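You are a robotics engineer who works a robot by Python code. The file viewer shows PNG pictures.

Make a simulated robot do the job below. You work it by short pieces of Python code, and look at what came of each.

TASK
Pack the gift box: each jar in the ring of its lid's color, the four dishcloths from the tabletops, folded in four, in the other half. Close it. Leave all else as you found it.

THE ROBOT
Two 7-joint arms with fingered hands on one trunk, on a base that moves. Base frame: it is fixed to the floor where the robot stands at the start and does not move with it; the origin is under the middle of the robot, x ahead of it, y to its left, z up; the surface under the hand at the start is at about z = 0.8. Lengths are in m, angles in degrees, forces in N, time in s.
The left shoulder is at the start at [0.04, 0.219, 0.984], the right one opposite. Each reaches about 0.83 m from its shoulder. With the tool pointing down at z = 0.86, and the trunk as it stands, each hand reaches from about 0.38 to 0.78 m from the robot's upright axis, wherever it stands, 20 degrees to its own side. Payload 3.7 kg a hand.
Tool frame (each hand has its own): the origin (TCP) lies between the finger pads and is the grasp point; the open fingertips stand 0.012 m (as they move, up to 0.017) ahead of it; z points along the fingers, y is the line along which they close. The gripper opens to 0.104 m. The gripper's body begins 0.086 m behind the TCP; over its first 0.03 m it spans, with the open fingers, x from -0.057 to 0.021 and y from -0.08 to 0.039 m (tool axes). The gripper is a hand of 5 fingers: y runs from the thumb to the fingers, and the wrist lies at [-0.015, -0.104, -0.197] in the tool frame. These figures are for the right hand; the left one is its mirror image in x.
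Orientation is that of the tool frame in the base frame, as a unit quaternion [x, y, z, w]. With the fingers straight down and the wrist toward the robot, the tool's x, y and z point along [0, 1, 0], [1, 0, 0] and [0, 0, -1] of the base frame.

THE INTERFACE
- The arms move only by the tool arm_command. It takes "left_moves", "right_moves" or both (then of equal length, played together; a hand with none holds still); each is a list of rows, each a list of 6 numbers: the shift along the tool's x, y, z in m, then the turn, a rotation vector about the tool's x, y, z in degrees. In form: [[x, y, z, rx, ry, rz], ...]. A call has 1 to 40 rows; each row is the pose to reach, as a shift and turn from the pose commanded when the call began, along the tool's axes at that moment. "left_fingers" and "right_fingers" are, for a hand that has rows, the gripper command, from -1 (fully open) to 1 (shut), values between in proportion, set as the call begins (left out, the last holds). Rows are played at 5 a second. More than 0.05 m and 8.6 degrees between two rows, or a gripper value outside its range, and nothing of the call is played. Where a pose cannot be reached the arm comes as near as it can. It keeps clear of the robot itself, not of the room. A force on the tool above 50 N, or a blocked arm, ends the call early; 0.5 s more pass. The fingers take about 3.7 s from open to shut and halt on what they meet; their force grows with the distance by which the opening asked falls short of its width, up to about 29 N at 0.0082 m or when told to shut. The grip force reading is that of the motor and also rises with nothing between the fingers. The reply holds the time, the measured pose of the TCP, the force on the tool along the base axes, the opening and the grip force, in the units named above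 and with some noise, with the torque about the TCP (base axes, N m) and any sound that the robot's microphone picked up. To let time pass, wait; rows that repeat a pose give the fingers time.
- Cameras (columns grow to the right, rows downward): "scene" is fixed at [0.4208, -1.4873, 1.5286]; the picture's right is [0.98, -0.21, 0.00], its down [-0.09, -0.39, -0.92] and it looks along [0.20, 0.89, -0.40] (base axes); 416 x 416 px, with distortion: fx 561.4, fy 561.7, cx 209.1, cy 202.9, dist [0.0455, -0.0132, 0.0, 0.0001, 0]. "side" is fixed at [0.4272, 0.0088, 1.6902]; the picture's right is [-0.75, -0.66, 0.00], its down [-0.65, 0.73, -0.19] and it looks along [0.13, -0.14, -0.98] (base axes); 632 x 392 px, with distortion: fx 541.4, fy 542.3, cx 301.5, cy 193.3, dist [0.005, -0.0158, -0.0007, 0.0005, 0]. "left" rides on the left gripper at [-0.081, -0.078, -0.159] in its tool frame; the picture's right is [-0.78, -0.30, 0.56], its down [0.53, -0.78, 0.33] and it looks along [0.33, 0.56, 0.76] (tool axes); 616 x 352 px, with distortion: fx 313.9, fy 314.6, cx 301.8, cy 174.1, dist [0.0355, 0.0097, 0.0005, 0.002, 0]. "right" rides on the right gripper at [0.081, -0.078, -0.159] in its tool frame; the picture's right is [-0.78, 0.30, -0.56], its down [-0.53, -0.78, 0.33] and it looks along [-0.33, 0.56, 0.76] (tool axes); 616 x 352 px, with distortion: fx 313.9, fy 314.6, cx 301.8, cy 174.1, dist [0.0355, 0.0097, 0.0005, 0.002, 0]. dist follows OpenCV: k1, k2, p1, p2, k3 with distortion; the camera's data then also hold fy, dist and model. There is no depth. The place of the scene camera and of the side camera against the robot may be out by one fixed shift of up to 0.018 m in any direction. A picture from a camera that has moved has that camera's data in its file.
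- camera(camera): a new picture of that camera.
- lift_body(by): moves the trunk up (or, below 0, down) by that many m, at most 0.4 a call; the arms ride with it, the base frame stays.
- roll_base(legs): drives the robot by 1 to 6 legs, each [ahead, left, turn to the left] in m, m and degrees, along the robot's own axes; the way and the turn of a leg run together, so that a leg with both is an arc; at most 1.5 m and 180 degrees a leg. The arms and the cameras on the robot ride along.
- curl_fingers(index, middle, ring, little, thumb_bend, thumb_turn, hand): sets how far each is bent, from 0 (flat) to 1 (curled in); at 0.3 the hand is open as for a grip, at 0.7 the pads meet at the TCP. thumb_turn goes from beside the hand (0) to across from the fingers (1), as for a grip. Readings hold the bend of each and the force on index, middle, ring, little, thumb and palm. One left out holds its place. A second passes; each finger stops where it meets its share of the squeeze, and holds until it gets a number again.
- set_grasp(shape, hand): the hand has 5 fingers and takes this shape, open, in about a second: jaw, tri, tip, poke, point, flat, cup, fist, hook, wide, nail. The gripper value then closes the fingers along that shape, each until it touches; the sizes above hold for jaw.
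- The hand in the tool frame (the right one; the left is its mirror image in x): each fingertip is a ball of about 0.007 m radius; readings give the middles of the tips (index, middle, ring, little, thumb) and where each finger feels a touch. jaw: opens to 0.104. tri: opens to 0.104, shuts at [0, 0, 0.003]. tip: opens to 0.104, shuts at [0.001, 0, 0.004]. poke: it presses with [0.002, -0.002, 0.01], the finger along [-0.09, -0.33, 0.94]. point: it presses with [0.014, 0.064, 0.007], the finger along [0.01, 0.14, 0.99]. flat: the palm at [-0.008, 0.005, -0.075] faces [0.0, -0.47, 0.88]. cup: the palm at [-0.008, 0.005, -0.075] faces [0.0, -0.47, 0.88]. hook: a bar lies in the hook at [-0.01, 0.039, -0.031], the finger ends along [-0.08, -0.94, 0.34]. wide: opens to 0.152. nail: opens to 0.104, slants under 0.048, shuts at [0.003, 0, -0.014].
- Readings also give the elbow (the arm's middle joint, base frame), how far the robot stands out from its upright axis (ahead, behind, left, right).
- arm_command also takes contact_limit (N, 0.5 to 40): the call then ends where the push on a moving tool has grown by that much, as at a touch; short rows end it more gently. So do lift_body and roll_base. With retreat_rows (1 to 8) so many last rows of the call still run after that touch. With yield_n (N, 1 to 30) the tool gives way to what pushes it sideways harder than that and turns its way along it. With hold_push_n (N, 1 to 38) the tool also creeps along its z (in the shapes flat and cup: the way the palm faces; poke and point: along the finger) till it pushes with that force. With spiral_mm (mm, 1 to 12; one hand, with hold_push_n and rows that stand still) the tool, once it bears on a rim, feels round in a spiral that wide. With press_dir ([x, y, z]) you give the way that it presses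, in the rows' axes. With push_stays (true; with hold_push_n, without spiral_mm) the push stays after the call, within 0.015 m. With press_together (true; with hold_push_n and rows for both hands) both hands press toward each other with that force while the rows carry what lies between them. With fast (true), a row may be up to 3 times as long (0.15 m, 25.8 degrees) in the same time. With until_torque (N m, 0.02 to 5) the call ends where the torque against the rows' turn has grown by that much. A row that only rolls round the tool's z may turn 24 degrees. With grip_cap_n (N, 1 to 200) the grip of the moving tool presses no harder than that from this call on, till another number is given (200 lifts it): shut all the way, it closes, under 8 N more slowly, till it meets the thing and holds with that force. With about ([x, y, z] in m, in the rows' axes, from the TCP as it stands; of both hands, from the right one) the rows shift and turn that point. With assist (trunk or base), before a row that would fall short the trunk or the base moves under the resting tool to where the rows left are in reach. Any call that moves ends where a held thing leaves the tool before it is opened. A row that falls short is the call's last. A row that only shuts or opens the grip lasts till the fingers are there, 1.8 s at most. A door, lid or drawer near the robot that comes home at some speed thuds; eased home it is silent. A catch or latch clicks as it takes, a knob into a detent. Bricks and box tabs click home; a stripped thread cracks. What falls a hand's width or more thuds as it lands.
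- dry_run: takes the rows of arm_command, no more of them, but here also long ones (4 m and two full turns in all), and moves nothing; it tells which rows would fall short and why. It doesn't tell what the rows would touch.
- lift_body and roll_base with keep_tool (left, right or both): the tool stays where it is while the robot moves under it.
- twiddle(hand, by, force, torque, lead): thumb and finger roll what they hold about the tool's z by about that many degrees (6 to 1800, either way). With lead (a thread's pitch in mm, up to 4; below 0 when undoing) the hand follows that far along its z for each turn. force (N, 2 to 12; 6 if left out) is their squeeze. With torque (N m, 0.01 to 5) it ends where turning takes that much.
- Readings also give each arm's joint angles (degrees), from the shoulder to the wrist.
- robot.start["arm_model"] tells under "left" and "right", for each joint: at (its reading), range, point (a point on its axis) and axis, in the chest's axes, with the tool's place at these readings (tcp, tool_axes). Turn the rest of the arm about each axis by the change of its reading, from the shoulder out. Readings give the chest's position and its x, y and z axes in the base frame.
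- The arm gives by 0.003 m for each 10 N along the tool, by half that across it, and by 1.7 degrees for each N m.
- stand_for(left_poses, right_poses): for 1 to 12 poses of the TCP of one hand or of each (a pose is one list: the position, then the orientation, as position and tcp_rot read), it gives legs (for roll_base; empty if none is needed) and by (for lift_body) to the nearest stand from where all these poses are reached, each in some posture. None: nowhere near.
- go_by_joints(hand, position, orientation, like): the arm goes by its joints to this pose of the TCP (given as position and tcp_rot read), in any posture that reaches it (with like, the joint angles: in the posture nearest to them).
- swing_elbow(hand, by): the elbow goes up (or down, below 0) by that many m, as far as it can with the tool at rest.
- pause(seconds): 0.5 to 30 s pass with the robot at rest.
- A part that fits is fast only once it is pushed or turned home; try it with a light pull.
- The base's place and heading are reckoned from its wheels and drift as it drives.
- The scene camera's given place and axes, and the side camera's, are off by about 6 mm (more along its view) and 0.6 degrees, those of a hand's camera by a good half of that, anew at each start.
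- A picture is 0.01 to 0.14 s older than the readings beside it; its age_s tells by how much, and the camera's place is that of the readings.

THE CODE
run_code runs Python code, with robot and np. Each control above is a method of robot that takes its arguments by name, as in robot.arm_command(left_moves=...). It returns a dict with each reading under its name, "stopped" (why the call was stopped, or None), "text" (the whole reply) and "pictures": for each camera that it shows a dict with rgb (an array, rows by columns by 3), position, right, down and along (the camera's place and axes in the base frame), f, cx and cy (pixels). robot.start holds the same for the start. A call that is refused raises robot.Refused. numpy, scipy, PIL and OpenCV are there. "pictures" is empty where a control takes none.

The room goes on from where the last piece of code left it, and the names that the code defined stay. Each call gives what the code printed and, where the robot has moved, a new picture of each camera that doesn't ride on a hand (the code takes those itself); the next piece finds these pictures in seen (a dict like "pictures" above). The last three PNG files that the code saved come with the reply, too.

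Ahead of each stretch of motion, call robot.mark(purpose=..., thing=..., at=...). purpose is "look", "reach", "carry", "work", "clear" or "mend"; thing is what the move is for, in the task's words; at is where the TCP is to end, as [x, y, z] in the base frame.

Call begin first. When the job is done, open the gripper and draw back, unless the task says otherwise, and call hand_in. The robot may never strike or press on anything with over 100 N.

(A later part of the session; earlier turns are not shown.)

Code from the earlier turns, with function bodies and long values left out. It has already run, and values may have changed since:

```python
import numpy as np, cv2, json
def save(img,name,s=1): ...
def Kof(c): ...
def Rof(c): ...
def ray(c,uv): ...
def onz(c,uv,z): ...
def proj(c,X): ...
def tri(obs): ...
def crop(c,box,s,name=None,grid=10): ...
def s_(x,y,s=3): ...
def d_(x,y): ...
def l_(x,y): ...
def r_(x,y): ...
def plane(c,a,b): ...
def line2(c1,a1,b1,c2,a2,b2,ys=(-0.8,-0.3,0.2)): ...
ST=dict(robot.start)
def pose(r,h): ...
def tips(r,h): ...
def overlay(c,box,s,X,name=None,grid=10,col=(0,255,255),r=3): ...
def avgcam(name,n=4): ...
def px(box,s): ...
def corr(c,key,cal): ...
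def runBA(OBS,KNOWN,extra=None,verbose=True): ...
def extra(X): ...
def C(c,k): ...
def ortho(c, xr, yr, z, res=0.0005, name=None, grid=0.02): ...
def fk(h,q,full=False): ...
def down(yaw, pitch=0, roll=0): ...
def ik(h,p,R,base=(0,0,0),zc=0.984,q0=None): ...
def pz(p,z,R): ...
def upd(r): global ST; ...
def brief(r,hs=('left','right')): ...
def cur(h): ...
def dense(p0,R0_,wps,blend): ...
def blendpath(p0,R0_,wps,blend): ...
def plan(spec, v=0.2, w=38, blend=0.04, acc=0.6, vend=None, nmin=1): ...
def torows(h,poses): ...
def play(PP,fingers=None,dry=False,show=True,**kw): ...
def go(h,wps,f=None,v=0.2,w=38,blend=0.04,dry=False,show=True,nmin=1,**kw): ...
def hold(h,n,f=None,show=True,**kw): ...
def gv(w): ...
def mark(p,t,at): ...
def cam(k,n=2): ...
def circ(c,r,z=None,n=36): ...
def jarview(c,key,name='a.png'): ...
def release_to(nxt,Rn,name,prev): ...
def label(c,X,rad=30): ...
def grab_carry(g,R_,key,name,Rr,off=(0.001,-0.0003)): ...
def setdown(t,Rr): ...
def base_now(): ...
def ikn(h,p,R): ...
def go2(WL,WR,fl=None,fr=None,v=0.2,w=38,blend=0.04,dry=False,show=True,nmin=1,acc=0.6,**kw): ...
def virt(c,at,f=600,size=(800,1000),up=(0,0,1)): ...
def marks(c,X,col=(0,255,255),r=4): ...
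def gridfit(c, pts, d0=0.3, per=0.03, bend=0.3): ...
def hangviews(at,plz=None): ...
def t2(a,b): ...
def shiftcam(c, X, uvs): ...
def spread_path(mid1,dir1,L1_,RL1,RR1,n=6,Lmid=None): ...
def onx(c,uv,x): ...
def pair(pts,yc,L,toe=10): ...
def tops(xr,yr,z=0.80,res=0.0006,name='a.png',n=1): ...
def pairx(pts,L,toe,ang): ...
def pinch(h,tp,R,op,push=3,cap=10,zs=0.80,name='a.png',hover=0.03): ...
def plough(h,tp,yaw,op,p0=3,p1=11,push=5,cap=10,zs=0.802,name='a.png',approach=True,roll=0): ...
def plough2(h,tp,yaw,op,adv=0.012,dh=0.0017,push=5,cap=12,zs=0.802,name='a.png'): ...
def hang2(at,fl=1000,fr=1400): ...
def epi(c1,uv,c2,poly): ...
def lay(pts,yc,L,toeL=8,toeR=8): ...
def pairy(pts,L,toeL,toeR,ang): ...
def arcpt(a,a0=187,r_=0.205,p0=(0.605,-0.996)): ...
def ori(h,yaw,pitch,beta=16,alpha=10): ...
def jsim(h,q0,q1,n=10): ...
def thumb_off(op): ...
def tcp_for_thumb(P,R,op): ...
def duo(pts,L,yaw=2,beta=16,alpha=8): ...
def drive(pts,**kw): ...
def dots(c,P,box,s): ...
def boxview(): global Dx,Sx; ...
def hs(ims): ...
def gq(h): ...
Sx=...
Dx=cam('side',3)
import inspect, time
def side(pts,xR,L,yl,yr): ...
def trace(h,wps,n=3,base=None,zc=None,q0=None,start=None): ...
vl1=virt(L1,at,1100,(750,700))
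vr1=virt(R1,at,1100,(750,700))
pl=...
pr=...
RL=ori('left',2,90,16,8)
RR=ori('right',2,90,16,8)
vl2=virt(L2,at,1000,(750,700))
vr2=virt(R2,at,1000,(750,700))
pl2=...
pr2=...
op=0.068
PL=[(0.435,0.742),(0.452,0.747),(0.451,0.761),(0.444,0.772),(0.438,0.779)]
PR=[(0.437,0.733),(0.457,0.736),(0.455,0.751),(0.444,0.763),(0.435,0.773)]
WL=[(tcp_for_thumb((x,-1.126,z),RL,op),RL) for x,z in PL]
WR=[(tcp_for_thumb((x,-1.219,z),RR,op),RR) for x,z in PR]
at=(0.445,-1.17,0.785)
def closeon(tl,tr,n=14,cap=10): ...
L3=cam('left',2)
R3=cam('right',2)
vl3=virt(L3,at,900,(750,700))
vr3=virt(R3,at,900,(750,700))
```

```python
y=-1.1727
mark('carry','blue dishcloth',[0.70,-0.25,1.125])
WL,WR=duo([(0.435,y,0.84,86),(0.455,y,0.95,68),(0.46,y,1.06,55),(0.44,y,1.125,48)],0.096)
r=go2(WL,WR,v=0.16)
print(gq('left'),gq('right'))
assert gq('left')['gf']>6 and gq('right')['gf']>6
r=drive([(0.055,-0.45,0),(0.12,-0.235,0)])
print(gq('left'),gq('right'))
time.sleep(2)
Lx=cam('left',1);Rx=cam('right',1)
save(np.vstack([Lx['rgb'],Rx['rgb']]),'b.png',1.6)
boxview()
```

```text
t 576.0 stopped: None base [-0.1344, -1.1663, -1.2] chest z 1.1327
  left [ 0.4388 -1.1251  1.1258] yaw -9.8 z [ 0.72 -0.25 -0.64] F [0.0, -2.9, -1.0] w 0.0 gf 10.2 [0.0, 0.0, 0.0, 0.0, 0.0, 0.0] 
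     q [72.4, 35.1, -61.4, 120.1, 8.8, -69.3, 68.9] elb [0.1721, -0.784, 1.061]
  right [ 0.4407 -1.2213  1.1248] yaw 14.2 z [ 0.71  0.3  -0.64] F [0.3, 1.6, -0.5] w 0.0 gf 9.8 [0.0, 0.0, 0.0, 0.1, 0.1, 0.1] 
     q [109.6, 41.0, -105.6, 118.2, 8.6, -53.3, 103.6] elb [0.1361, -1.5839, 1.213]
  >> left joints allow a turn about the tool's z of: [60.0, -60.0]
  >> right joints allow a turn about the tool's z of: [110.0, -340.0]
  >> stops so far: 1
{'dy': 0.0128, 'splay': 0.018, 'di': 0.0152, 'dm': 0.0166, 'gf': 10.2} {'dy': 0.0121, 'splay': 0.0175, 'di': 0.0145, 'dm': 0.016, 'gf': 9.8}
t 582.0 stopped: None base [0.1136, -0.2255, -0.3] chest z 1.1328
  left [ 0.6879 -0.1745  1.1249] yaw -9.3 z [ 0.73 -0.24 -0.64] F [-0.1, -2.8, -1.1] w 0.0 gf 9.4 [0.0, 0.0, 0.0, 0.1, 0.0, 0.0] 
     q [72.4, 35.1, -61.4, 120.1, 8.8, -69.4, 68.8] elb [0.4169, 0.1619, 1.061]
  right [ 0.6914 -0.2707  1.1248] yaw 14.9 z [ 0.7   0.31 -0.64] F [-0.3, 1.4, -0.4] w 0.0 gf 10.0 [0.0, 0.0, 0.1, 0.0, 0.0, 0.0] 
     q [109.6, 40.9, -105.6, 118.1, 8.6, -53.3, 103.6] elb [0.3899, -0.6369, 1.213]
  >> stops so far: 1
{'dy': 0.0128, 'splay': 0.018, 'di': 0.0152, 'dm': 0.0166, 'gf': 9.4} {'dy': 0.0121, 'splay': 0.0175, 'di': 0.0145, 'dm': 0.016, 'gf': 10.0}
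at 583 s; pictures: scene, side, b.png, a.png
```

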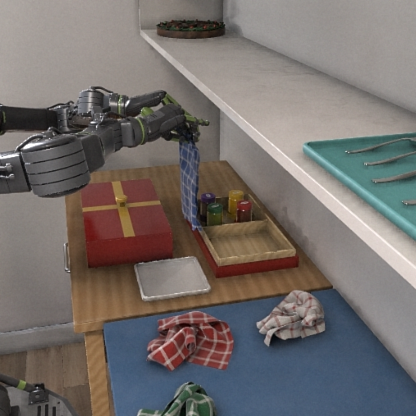

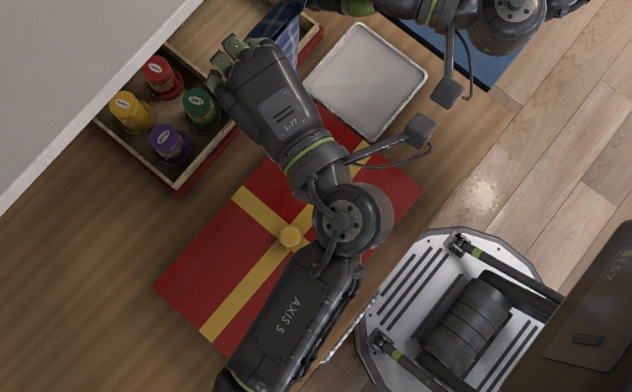

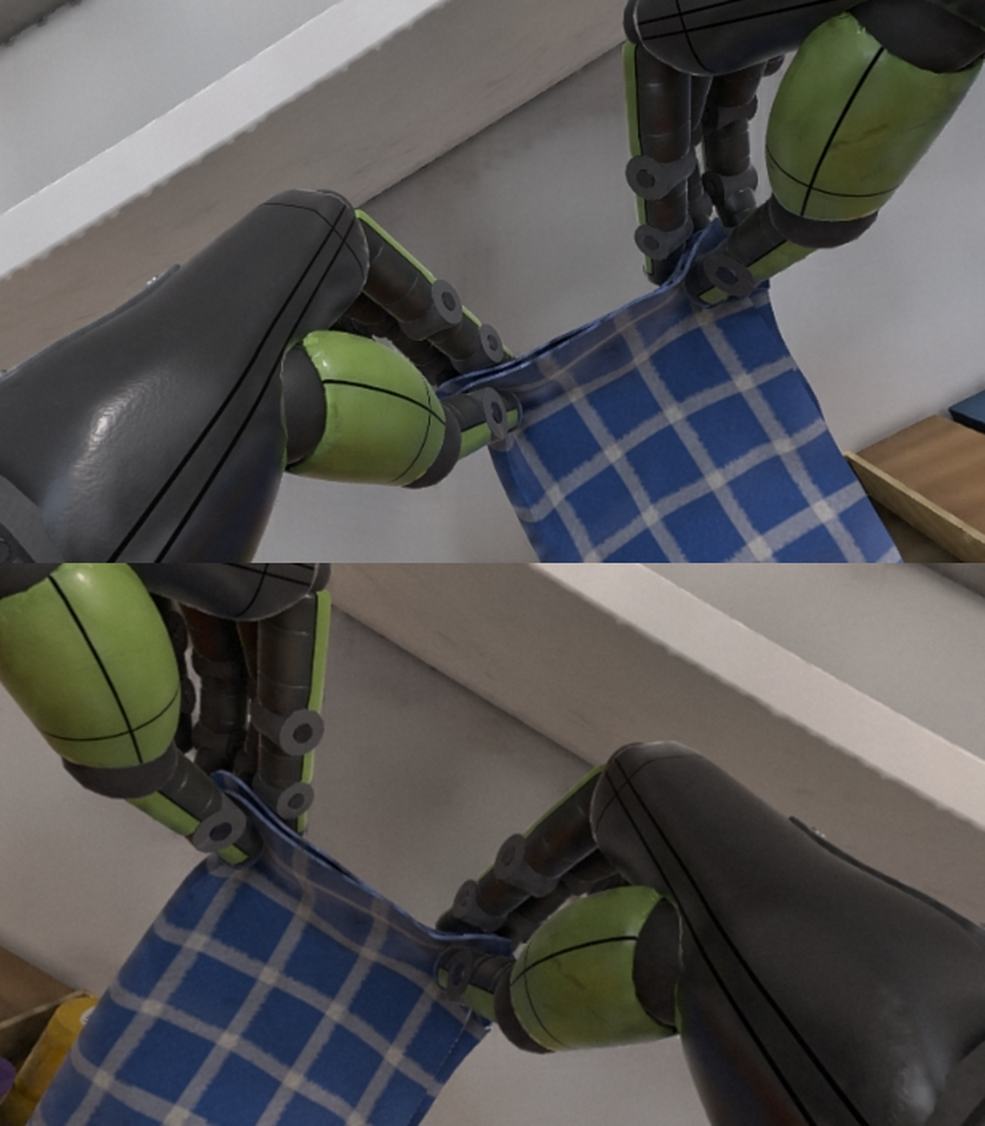

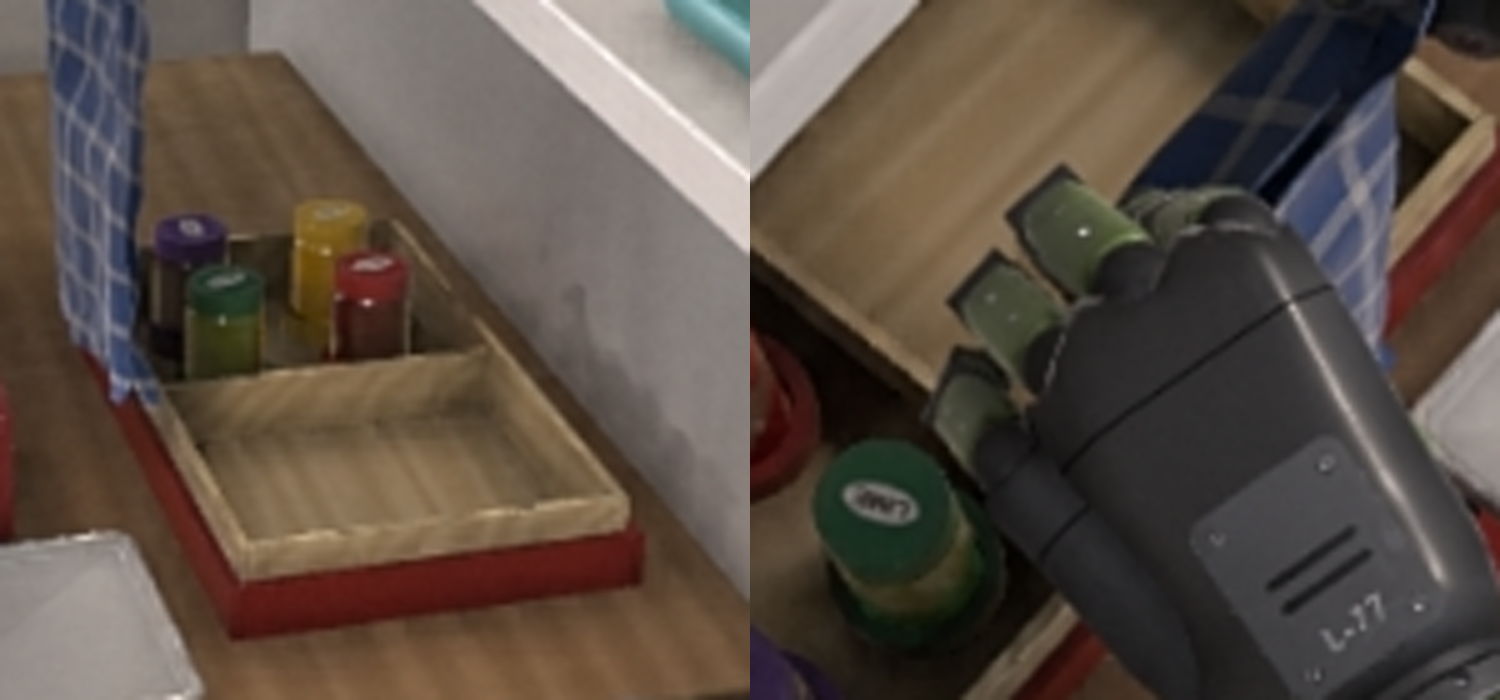

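```python
Lx=cam('left',3);Rx=cam('right',3)
save(np.hstack([crop(Lx,(496,240,616,352),6,None,10),crop(Rx,(0,240,120,352),6,None,10)]),'a.png')
for z in (0.845,0.85): print(onz(Lx,(529,283),z),onz(Rx,(52,269),z))
print(onz(Sx,(170+632/5,150+495/5),0.845),onz(Sx,(170+395/5,150+222/5),0.845),onz(Sx,(170+245/5,150+550/5),0.845))
for h in ('left','right'):
    T=tips(ST,h);print(h,T.round(3),proj(Sx,T).round(1),proj(Dx,T).round(1))
save(np.hstack([crop(Sx,(150,80,230,160),9,None,10),crop(Dx,(190,10,270,90),9,None,10)]),'b.png')
```

```text
[ 0.9322 -0.3643  0.845 ] [ 0.9205 -0.0264  0.845 ]
[ 0.9257 -0.362   0.85  ] [ 0.9142 -0.03    0.85  ]
[ 0.9161 -0.3348  0.845 ] [0.8992 0.0222 0.845 ] [ 0.7153 -0.3446  0.845 ]
left [[ 0.69  -0.182  1.125]
 [ 0.694 -0.165  1.122]
 [ 0.695 -0.147  1.122]
 [ 0.692 -0.131  1.131]
 [ 0.684 -0.175  1.114]] [[193.9 129. ]
 [194.  128.3]
 [193.  126. ]
 [190.5 120.9]
 [190.8 132.9]] [[249.3  11.8]
 [236.8  22.1]
 [224.9  32.5]
 [216.5  40.2]
 [250.3  25. ]]
right [[ 0.694 -0.262  1.125]
 [ 0.699 -0.279  1.122]
 [ 0.701 -0.296  1.123]
 [ 0.724 -0.308  1.163]
 [ 0.687 -0.27   1.115]] [[202.4 138.7]
 [206.  142.1]
 [208.2 143.7]
 [219.8 127.6]
 [200.1 144. ]] [[ 293.9  -38.3]
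 [ 300.4  -48.8]
 [ 309.3  -60.3]
 [ 300.8 -104.1]
 [ 303.3  -34.3]]
at 583 s; pictures: a.png, b.png
```

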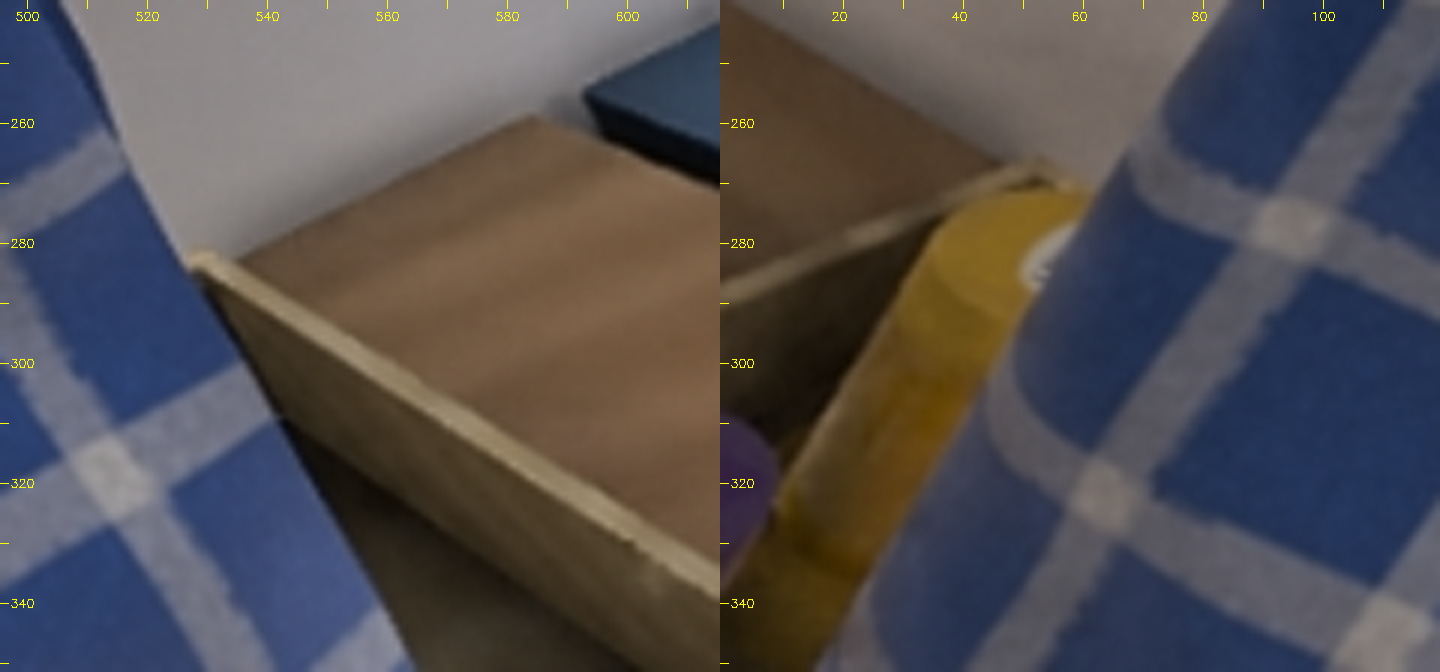

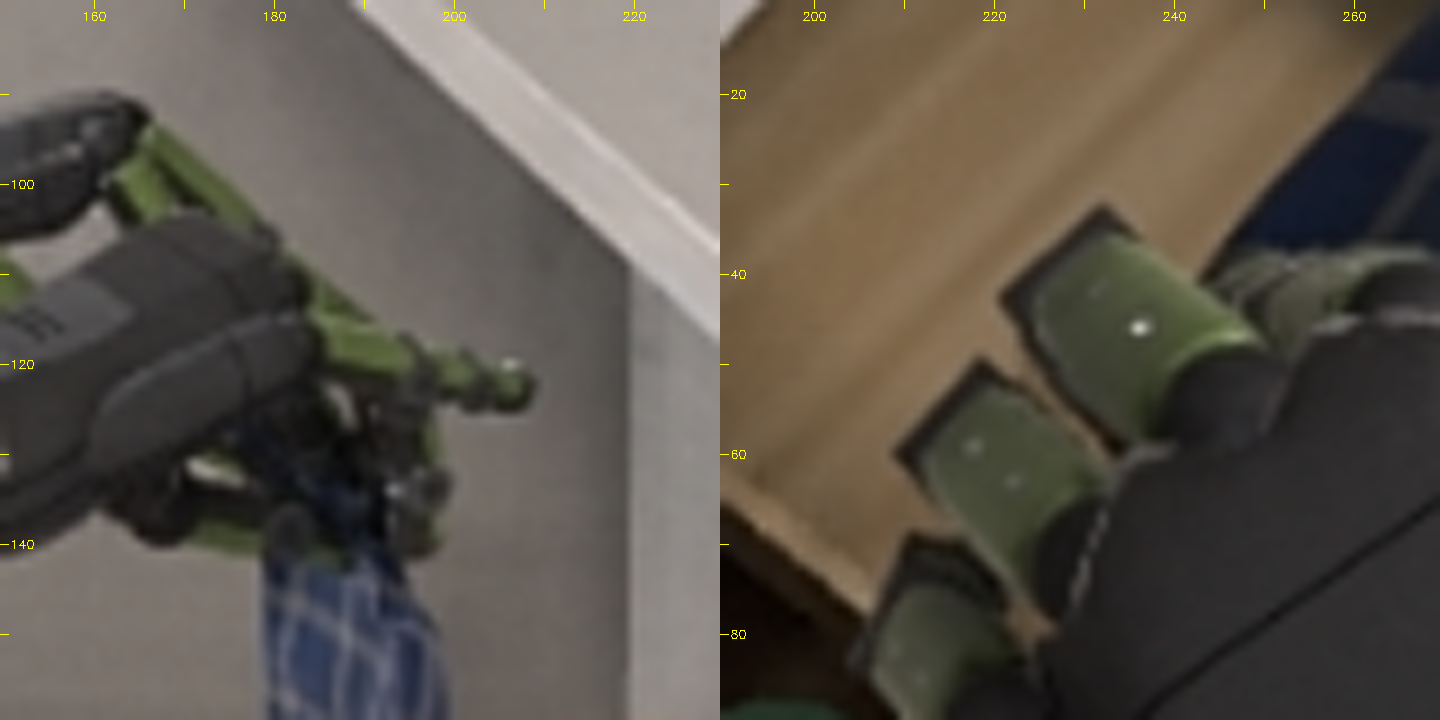

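```python
y=-0.280
WL,WR=duo([(0.735,-0.268,1.11,44),(0.762,y,1.078,40),(0.782,y,1.048,36),(0.83,y,1.012,32),(0.885,y,0.965,30)],0.096)
go2(WL,WR,dry=True)
mark('carry','blue dishcloth',[0.885,y,0.965])
r=go2(WL,WR,v=0.10,blend=0.025)
print(gq('left'),gq('right'))
Lx=cam('left',1);Rx=cam('right',1)
save(np.vstack([Lx['rgb'],Rx['rgb']]),'b.png',1.6)
boxview()
```

```text
9 every row is in reach
left fingertips at the last pose, as now bent (base frame): [[0.885, -0.241, 0.964], [0.887, -0.223, 0.96], [0.89, -0.206, 0.96], [0.888, -0.189, 0.969], [0.875, -0.233, 0.956]]
right fingertips at the last pose, as now bent (base frame): [[0.889, -0.32, 0.965], [0.893, -0.337, 0.96], [0.894, -0.354, 0.961], [0.928, -0.366, 0.992], [0.879, -0.328, 0.957]]
t 587.2 stopped: None base [0.1137, -0.2255, -0.3] chest z 1.1327
  left [ 0.8833 -0.2331  0.9648] yaw -6.9 z [ 0.49 -0.26 -0.83] F [-0.9, -1.5, -1.3] w 0.0 gf 10.0 [0.0, 0.0, 0.0, 0.0, 0.1, 0.1] 
     q [74.0, 7.6, -67.0, 51.8, 23.0, -34.7, 54.7] elb [0.4629, 0.0181, 1.0529]
  right [ 0.8862 -0.3289  0.9651] yaw 10.9 z [ 0.47  0.29 -0.83] F [0.0, -0.2, -0.6] w 0.0 gf 9.7 [0.0, 0.1, 0.0, 0.1, 0.1, 0.0] 
     q [97.5, 20.1, -121.4, 55.8, 30.9, -8.3, 95.3] elb [0.4539, -0.537, 1.162]
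  >> left joints allow a turn about the tool's z of: [10.0, -60.0]
  >> right joints allow a turn about the tool's z of: [80.0, -40.0]
  >> stops so far: 1
{'dy': 0.0128, 'splay': 0.018, 'di': 0.0152, 'dm': 0.0166, 'gf': 10.0} {'dy': 0.0113, 'splay': 0.0174, 'di': 0.013, 'dm': 0.016, 'gf': 9.7}
at 587 s; pictures: scene, side, b.png, a.png
```

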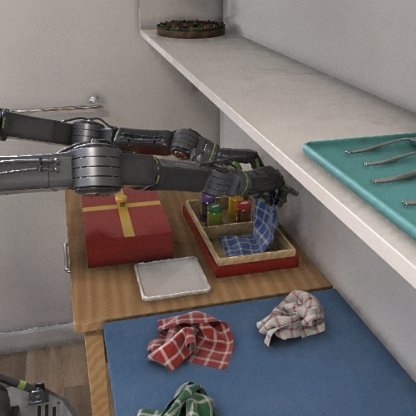

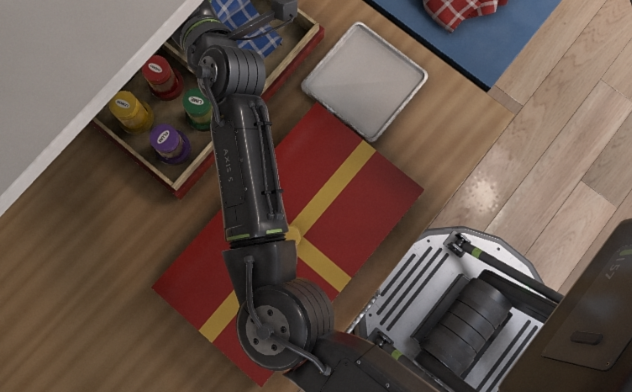

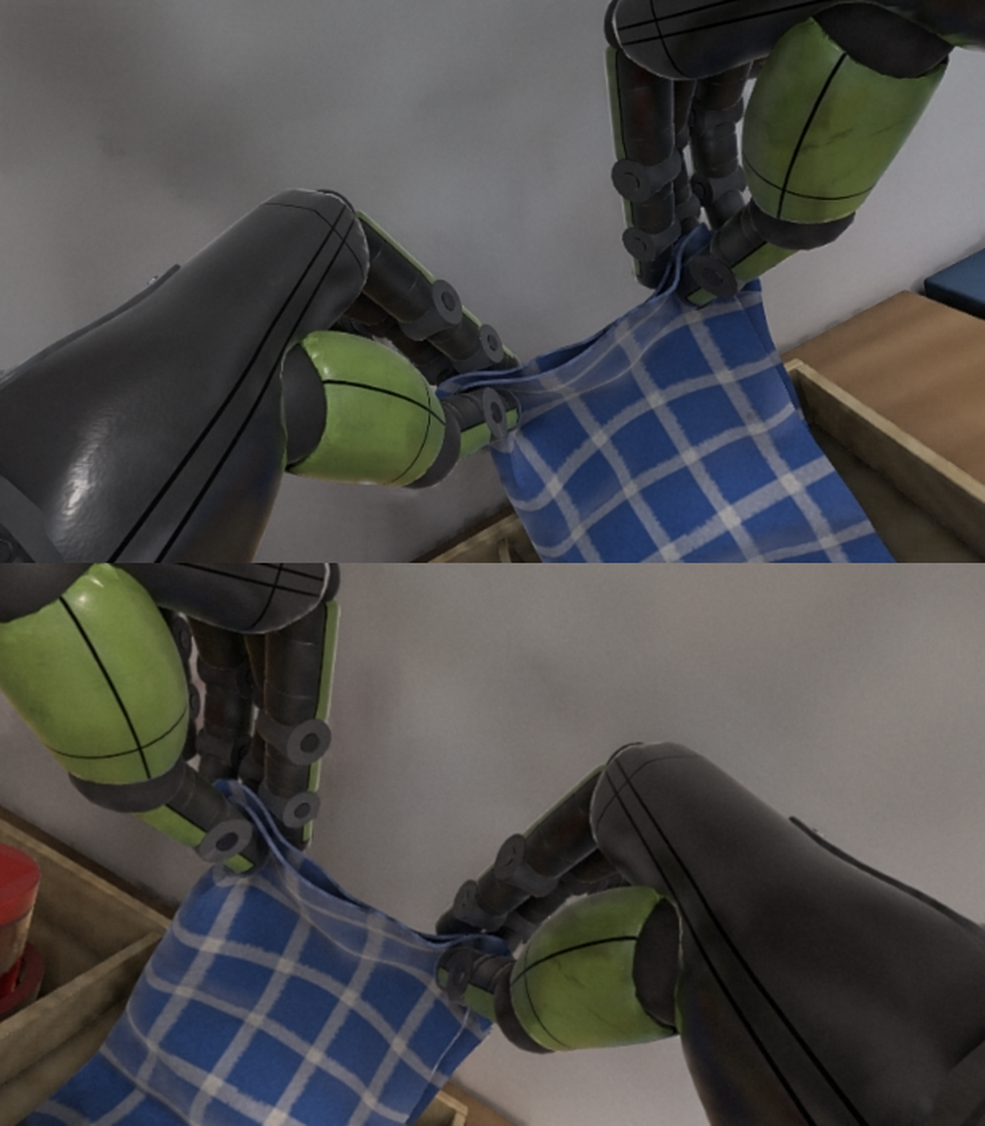

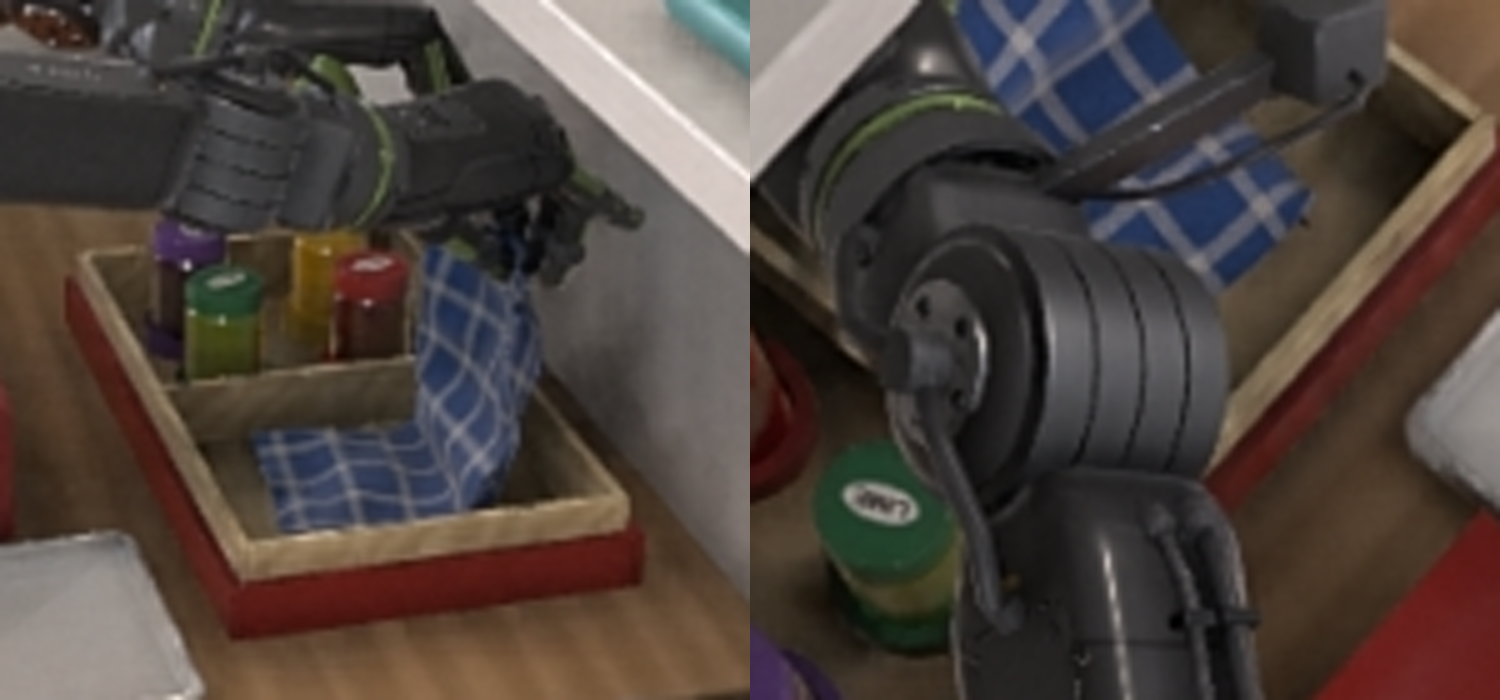

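```python
def SU(u,v): return (170+(u+.5)/5-.5,150+(v+.5)/5-.5)
def DU(u,v): return (170+(u-750+.5)/5-.5,(v+.5)/5-.5)
print('end scene',onz(Sx,SU(252,436),0.812),onz(Sx,SU(281,530),0.812))
print('end side',onz(Dx,DU(1312,205),0.812),onz(Dx,DU(1225,290),0.812))
T=tips(ST,'right')[3];print('little',T,proj(Sx,T),SU(630,215))
print('corner L',onz(Lx,(798/1.6,360/1.6),0.848),'R',onz(Rx,(467/1.6,(1107-563)/1.6),0.848),'divider far',onz(Rx,(165/1.6,(925-563)/1.6),0.846))
print('scene far right',onz(Sx,SU(630,497),0.848),'divider far',onz(Sx,SU(492,347),0.846))
ortho(Dx,(0.68,0.94),(-0.38,-0.12),0.812,0.0004,'a.png',0.02)
```

```text
end scene [ 0.7616 -0.1672  0.812 ] [ 0.7513 -0.2711  0.812 ]
end side [ 0.7523 -0.2894  0.812 ] [ 0.7537 -0.2462  0.812 ]
little [ 0.9288 -0.3666  0.9916] [[310.3039 199.6745]] (295.6, 192.6)
corner L [ 0.9304 -0.3678  0.848 ] R [ 0.9279 -0.3816  0.848 ] divider far [ 0.9243 -0.1936  0.846 ]
scene far right [ 0.912  -0.3394  0.848 ] divider far [ 0.9006 -0.1573  0.846 ]
at 587 s; pictures: a.png
```

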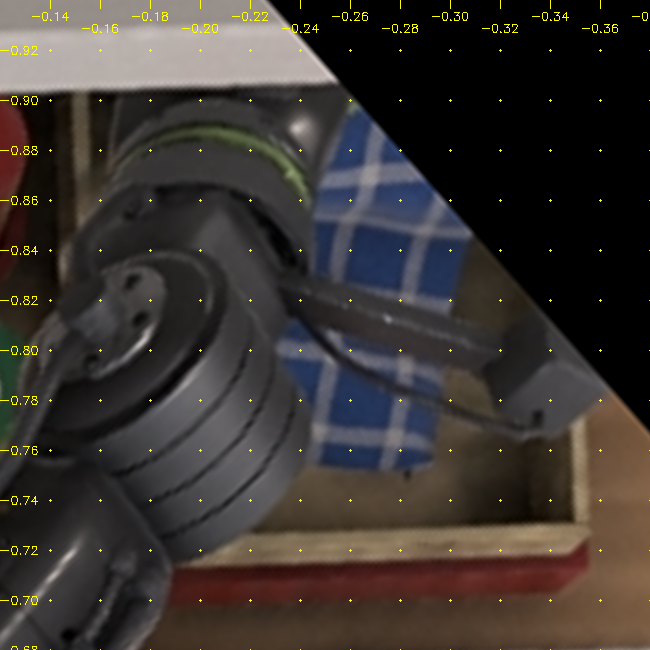

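```python
def duoy(pts,L,beta=16,alpha=8):
    WL=[];WR=[]
    for x,y,z,pt,yw in pts:
        a_,b_=duo([(x,y,z,pt)],L,yw,beta,alpha);WL+=a_;WR+=b_
    return WL,WR
WL,WR=duoy([(0.886,-0.277,0.932,29,-1),(0.866,-0.273,0.898,29,-3.5),(0.828,-0.269,0.867,30,-4.5)],0.096)
mark('work','blue dishcloth',[0.828,-0.269,0.867])
r=go2(WL,WR,v=0.08,blend=0.02,contact_limit=5)
print(gq('left'),gq('right'))
Lx=cam('left',1);Rx=cam('right',1)
save(np.vstack([Lx['rgb'],Rx['rgb']]),'b.png',1.6)
boxview()
```

```text
t 592.8 stopped: None base [0.1137, -0.2255, -0.3] chest z 1.1323
  left [ 0.8309 -0.2215  0.867 ] yaw -13.4 z [ 0.46 -0.32 -0.83] F [0.0, 0.2, -0.1] w 0.0 gf 10.3 [0.0, 0.0, 0.0, 0.1, 0.0, 0.0] 
     q [59.9, 15.6, -65.4, 64.3, 15.1, -27.8, 56.1] elb [0.4291, 0.062, 0.985]
  right [ 0.8232 -0.3171  0.8666] yaw 4.4 z [ 0.5   0.24 -0.83] F [0.3, 0.0, 0.0] w 0.0 gf 9.9 [0.1, 0.1, 0.0, 0.0, 0.0, 0.1] 
     q [79.2, 27.8, -102.3, 74.0, 3.0, -31.3, 104.2] elb [0.4348, -0.575, 1.074]
  >> left joints allow a turn about the tool's z of: [20.0, -90.0]
  >> right joints allow a turn about the tool's z of: [110.0, -80.0]
  >> stops so far: 1
{'dy': 0.0128, 'splay': 0.018, 'di': 0.0152, 'dm': 0.0166, 'gf': 10.3} {'dy': 0.012, 'splay': 0.0177, 'di': 0.0144, 'dm': 0.016, 'gf': 9.9}
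at 593 s; pictures: scene, side, b.png, a.png
```

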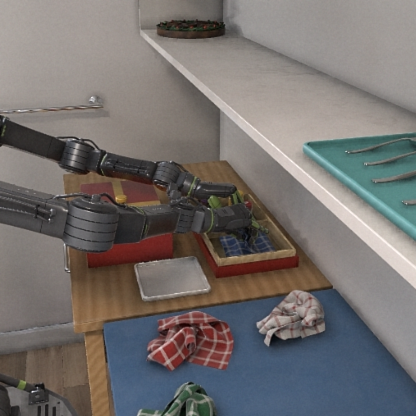

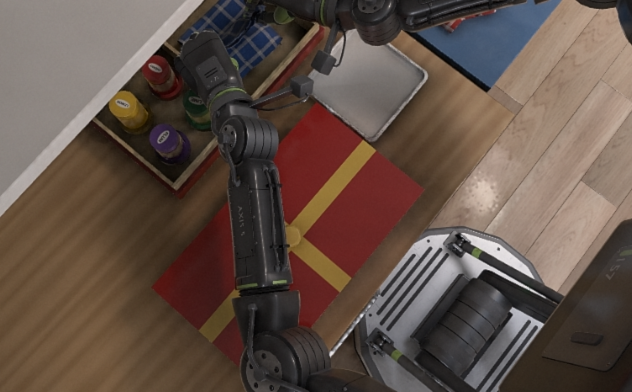

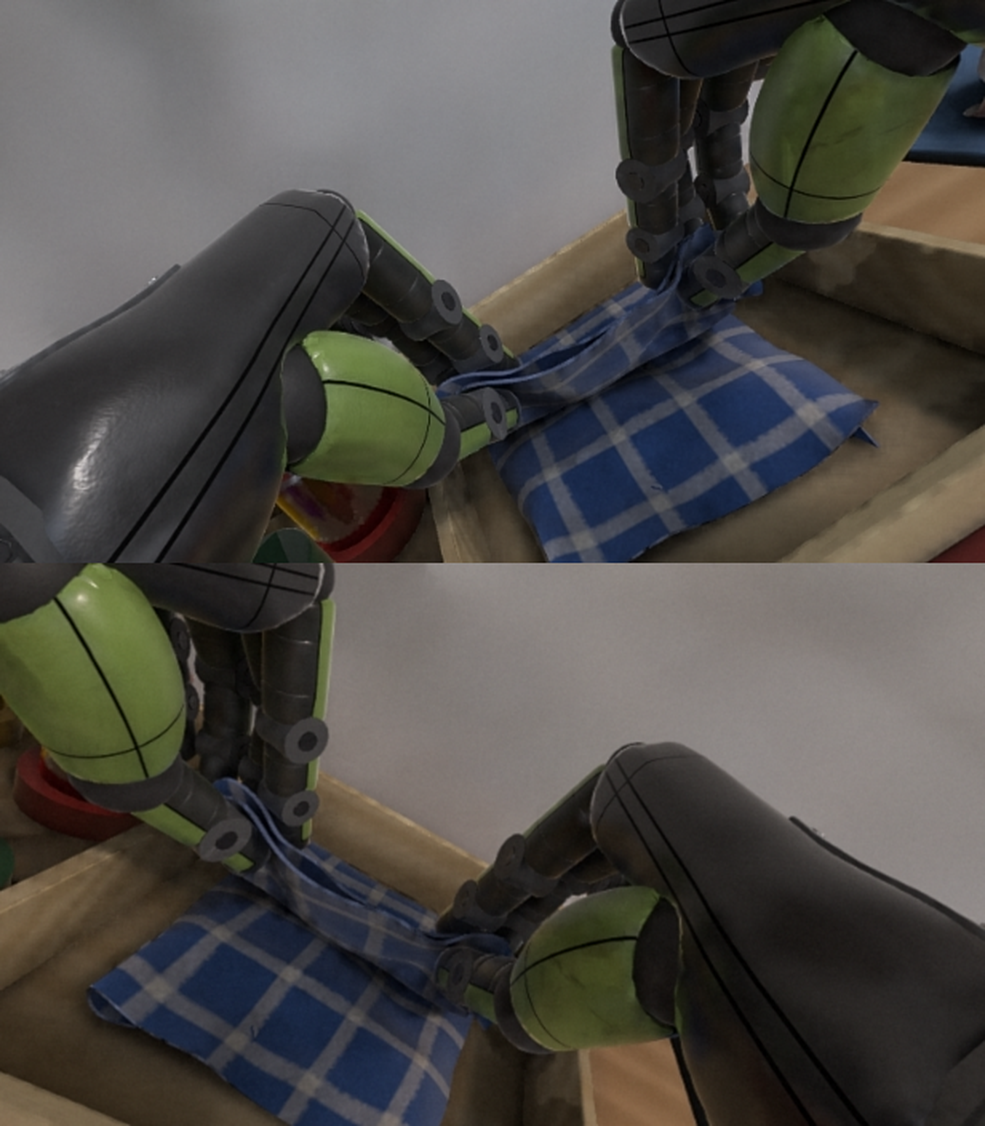

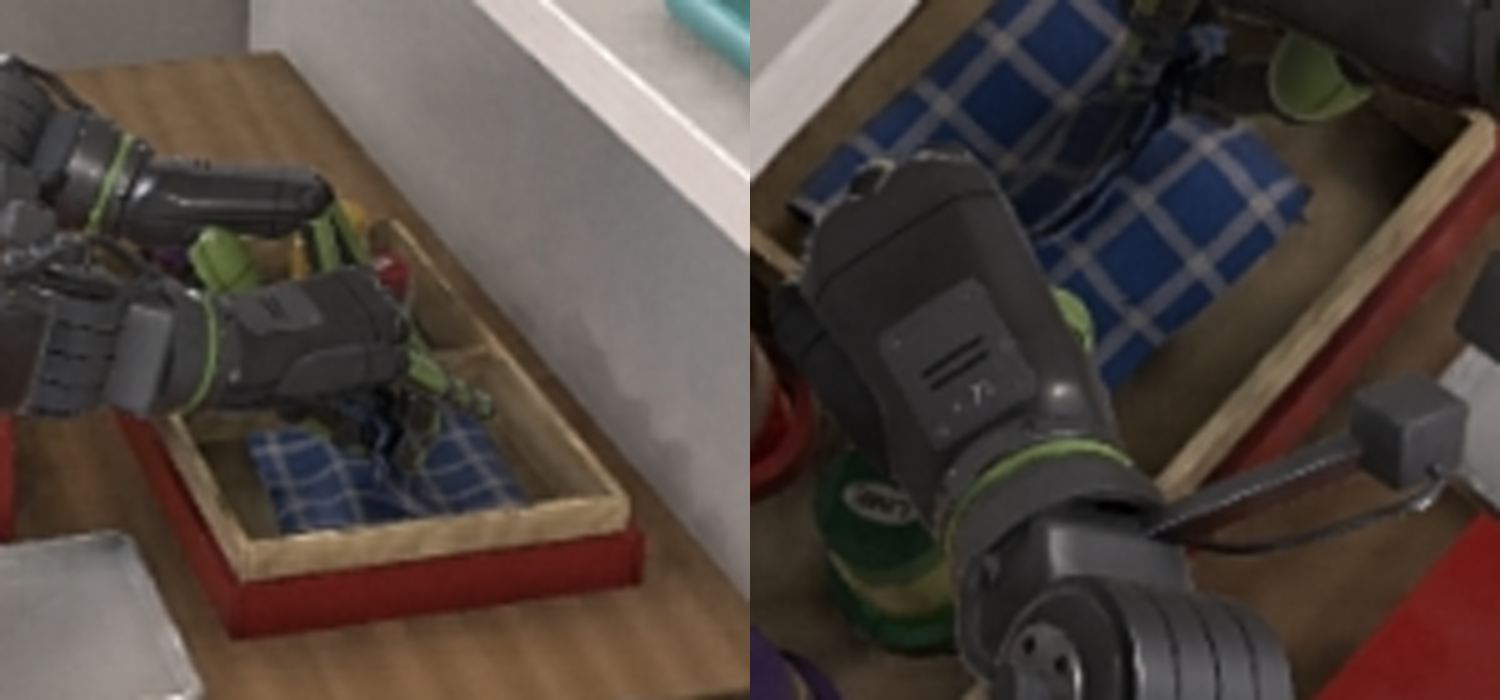

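```python
a=ortho(Dx,(0.70,0.92),(-0.36,-0.13),0.815,0.0004,None,0.02)
b=ortho(Sx,(0.70,0.92),(-0.36,-0.13),0.815,0.0004,None,0.02)
save(np.hstack([a,b]),'a.png')
a=ortho(Lx,(0.72,0.94),(-0.39,-0.16),0.815,0.0004,None,0.02)
b=ortho(Rx,(0.72,0.94),(-0.39,-0.16),0.815,0.0004,None,0.02)
save(np.hstack([a,b]),'b.png')
```

```text
at 593 s; pictures: a.png, b.png
```

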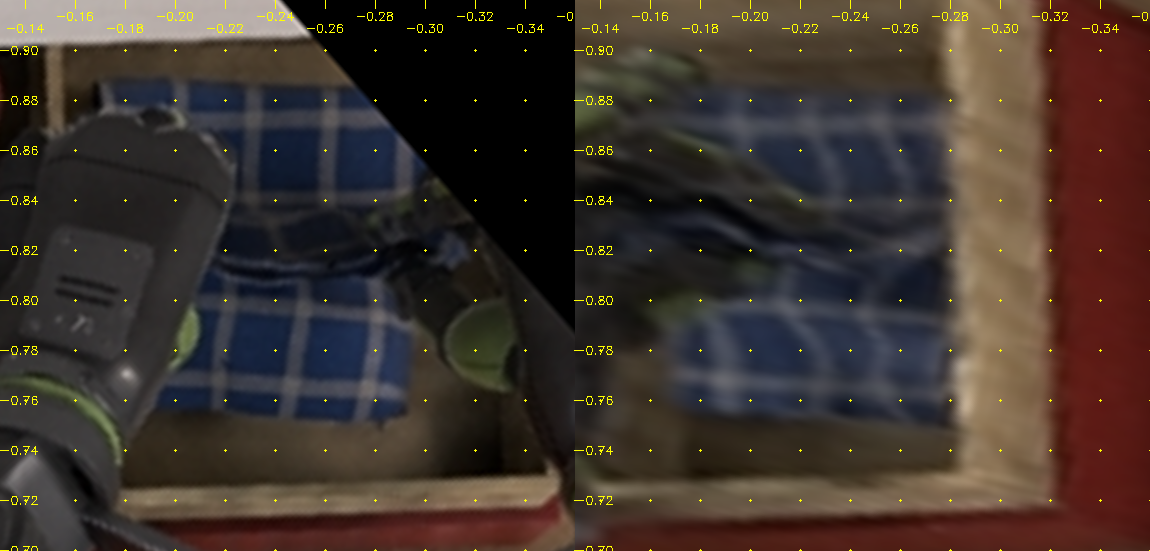

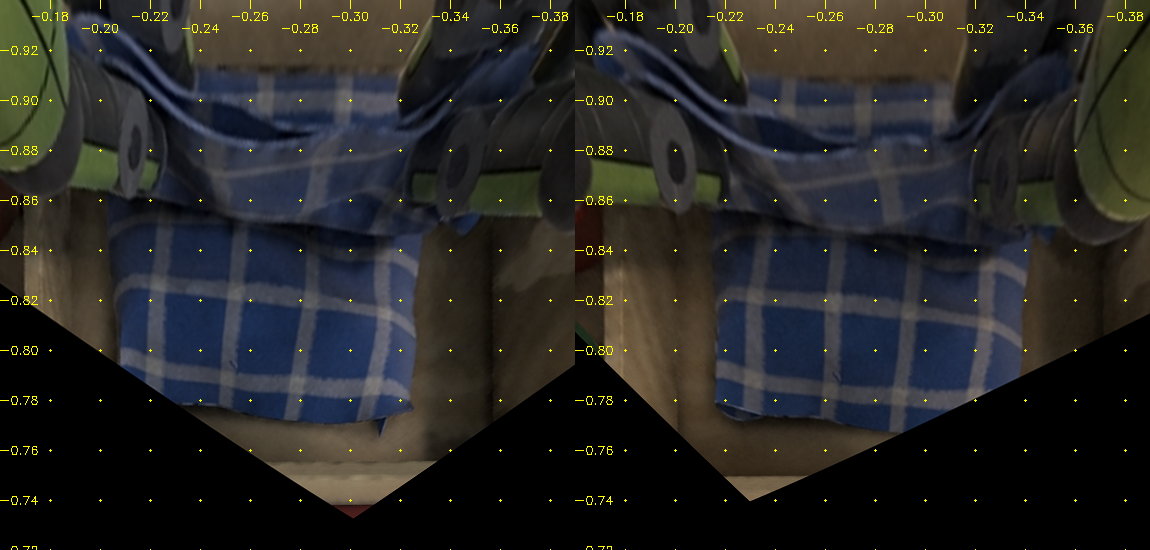

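```python
mark('clear','blue dishcloth',[0.72,-0.275,1.0])
WL,WR=duoy([(0.822,-0.269,0.867,30,-4.5)],0.096)
r=go2(WL,WR,fl=gv(0.03),fr=gv(0.03),v=0.02,nmin=5,show=False)
WL,WR=duoy([(0.80,-0.272,0.874,28,-4),(0.775,-0.276,0.895,24,-3),(0.74,-0.28,0.97,15,0)],0.096)
r=go2(WL,WR,v=0.08,blend=0.015)
Lx=cam('left',2);Rx=cam('right',2)
boxview()
a=ortho(Lx,(0.72,0.94),(-0.39,-0.16),0.818,0.0004,None,0.02)
b=ortho(Rx,(0.72,0.94),(-0.39,-0.16),0.818,0.0004,None,0.02)
save(np.hstack([a,b]),'b.png')
```

```text
t 596.7 stopped: None base [0.1137, -0.2255, -0.3] chest z 1.1324
  left [ 0.7387 -0.2328  0.9701] yaw -8.0 z [ 0.25 -0.27 -0.93] F [-0.3, -0.4, -0.2] w 0.0307 gf 0.1 [0.0, 0.0, 0.0, 0.1, 0.1, 0.1] 
     q [69.9, 21.0, -63.8, 90.5, 33.4, -65.2, 59.7] elb [0.4439, 0.0908, 1.0371]
  right [ 0.739  -0.3287  0.9697] yaw 8.0 z [ 0.25  0.27 -0.93] F [0.2, 0.3, -0.3] w 0.0304 gf 0.0 [0.0, 0.0, 0.1, 0.0, 0.1, 0.0] 
     q [107.1, 37.4, -116.7, 95.8, 49.5, -33.1, 82.7] elb [0.404, -0.623, 1.202]
  >> left joints allow a turn about the tool's z of: [110.0, -110.0]
  >> right joints allow a turn about the tool's z of: [140.0, -110.0]
  >> stops so far: 1
at 597 s; pictures: scene, side, a.png, b.png
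```

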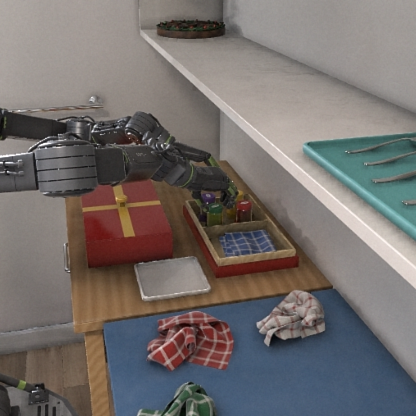

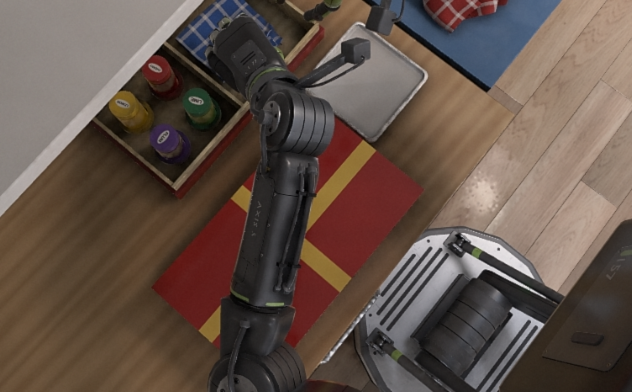

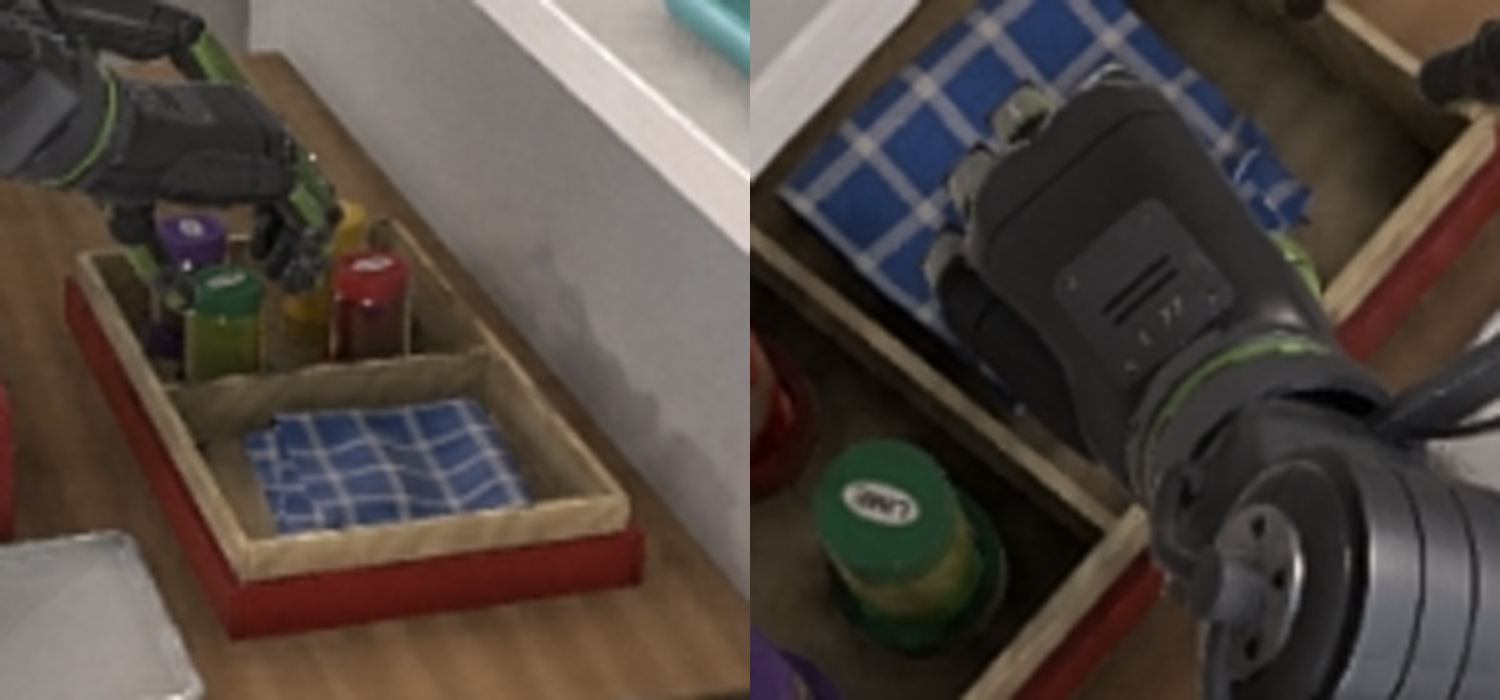

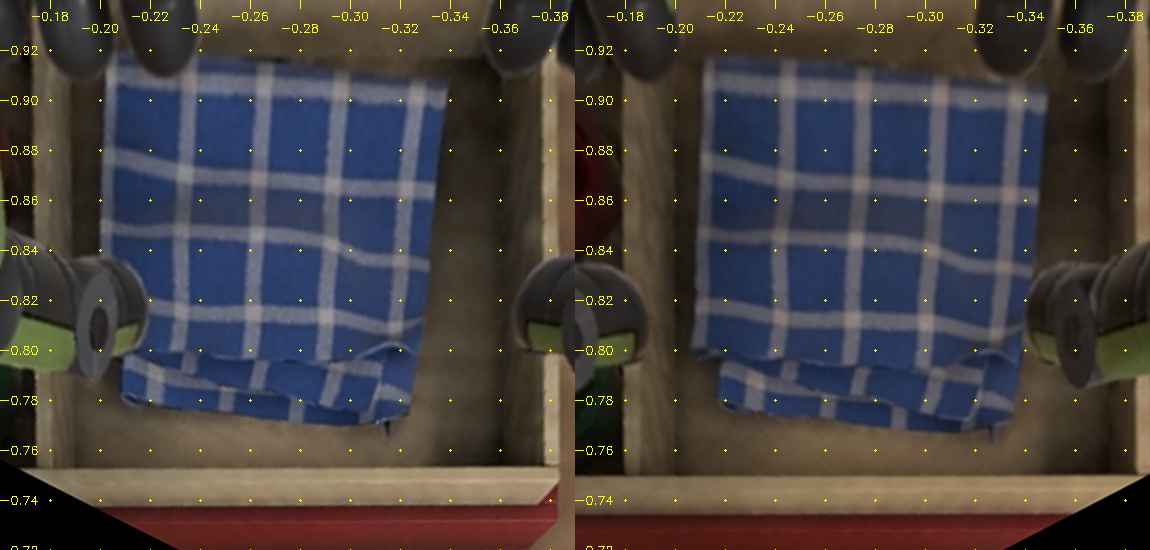

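```python
S=cam('scene',6)
save(crop(S,(125,280,345,416),6,None,10),'a.png')
Rx=cam('right',2);Lx=cam('left',2)
save(np.vstack([Lx['rgb'],Rx['rgb']]),'b.png',1.6)
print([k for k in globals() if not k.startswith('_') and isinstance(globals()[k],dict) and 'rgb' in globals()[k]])
```

```text
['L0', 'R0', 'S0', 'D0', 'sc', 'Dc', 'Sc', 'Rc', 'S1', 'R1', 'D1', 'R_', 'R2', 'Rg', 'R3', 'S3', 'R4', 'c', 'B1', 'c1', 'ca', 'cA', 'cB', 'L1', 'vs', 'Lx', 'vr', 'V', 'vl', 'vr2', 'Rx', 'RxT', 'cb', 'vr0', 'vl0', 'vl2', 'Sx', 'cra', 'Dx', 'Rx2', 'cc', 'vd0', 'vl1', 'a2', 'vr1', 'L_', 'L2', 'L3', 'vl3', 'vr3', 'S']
at 597 s; pictures: a.png, b.png
```

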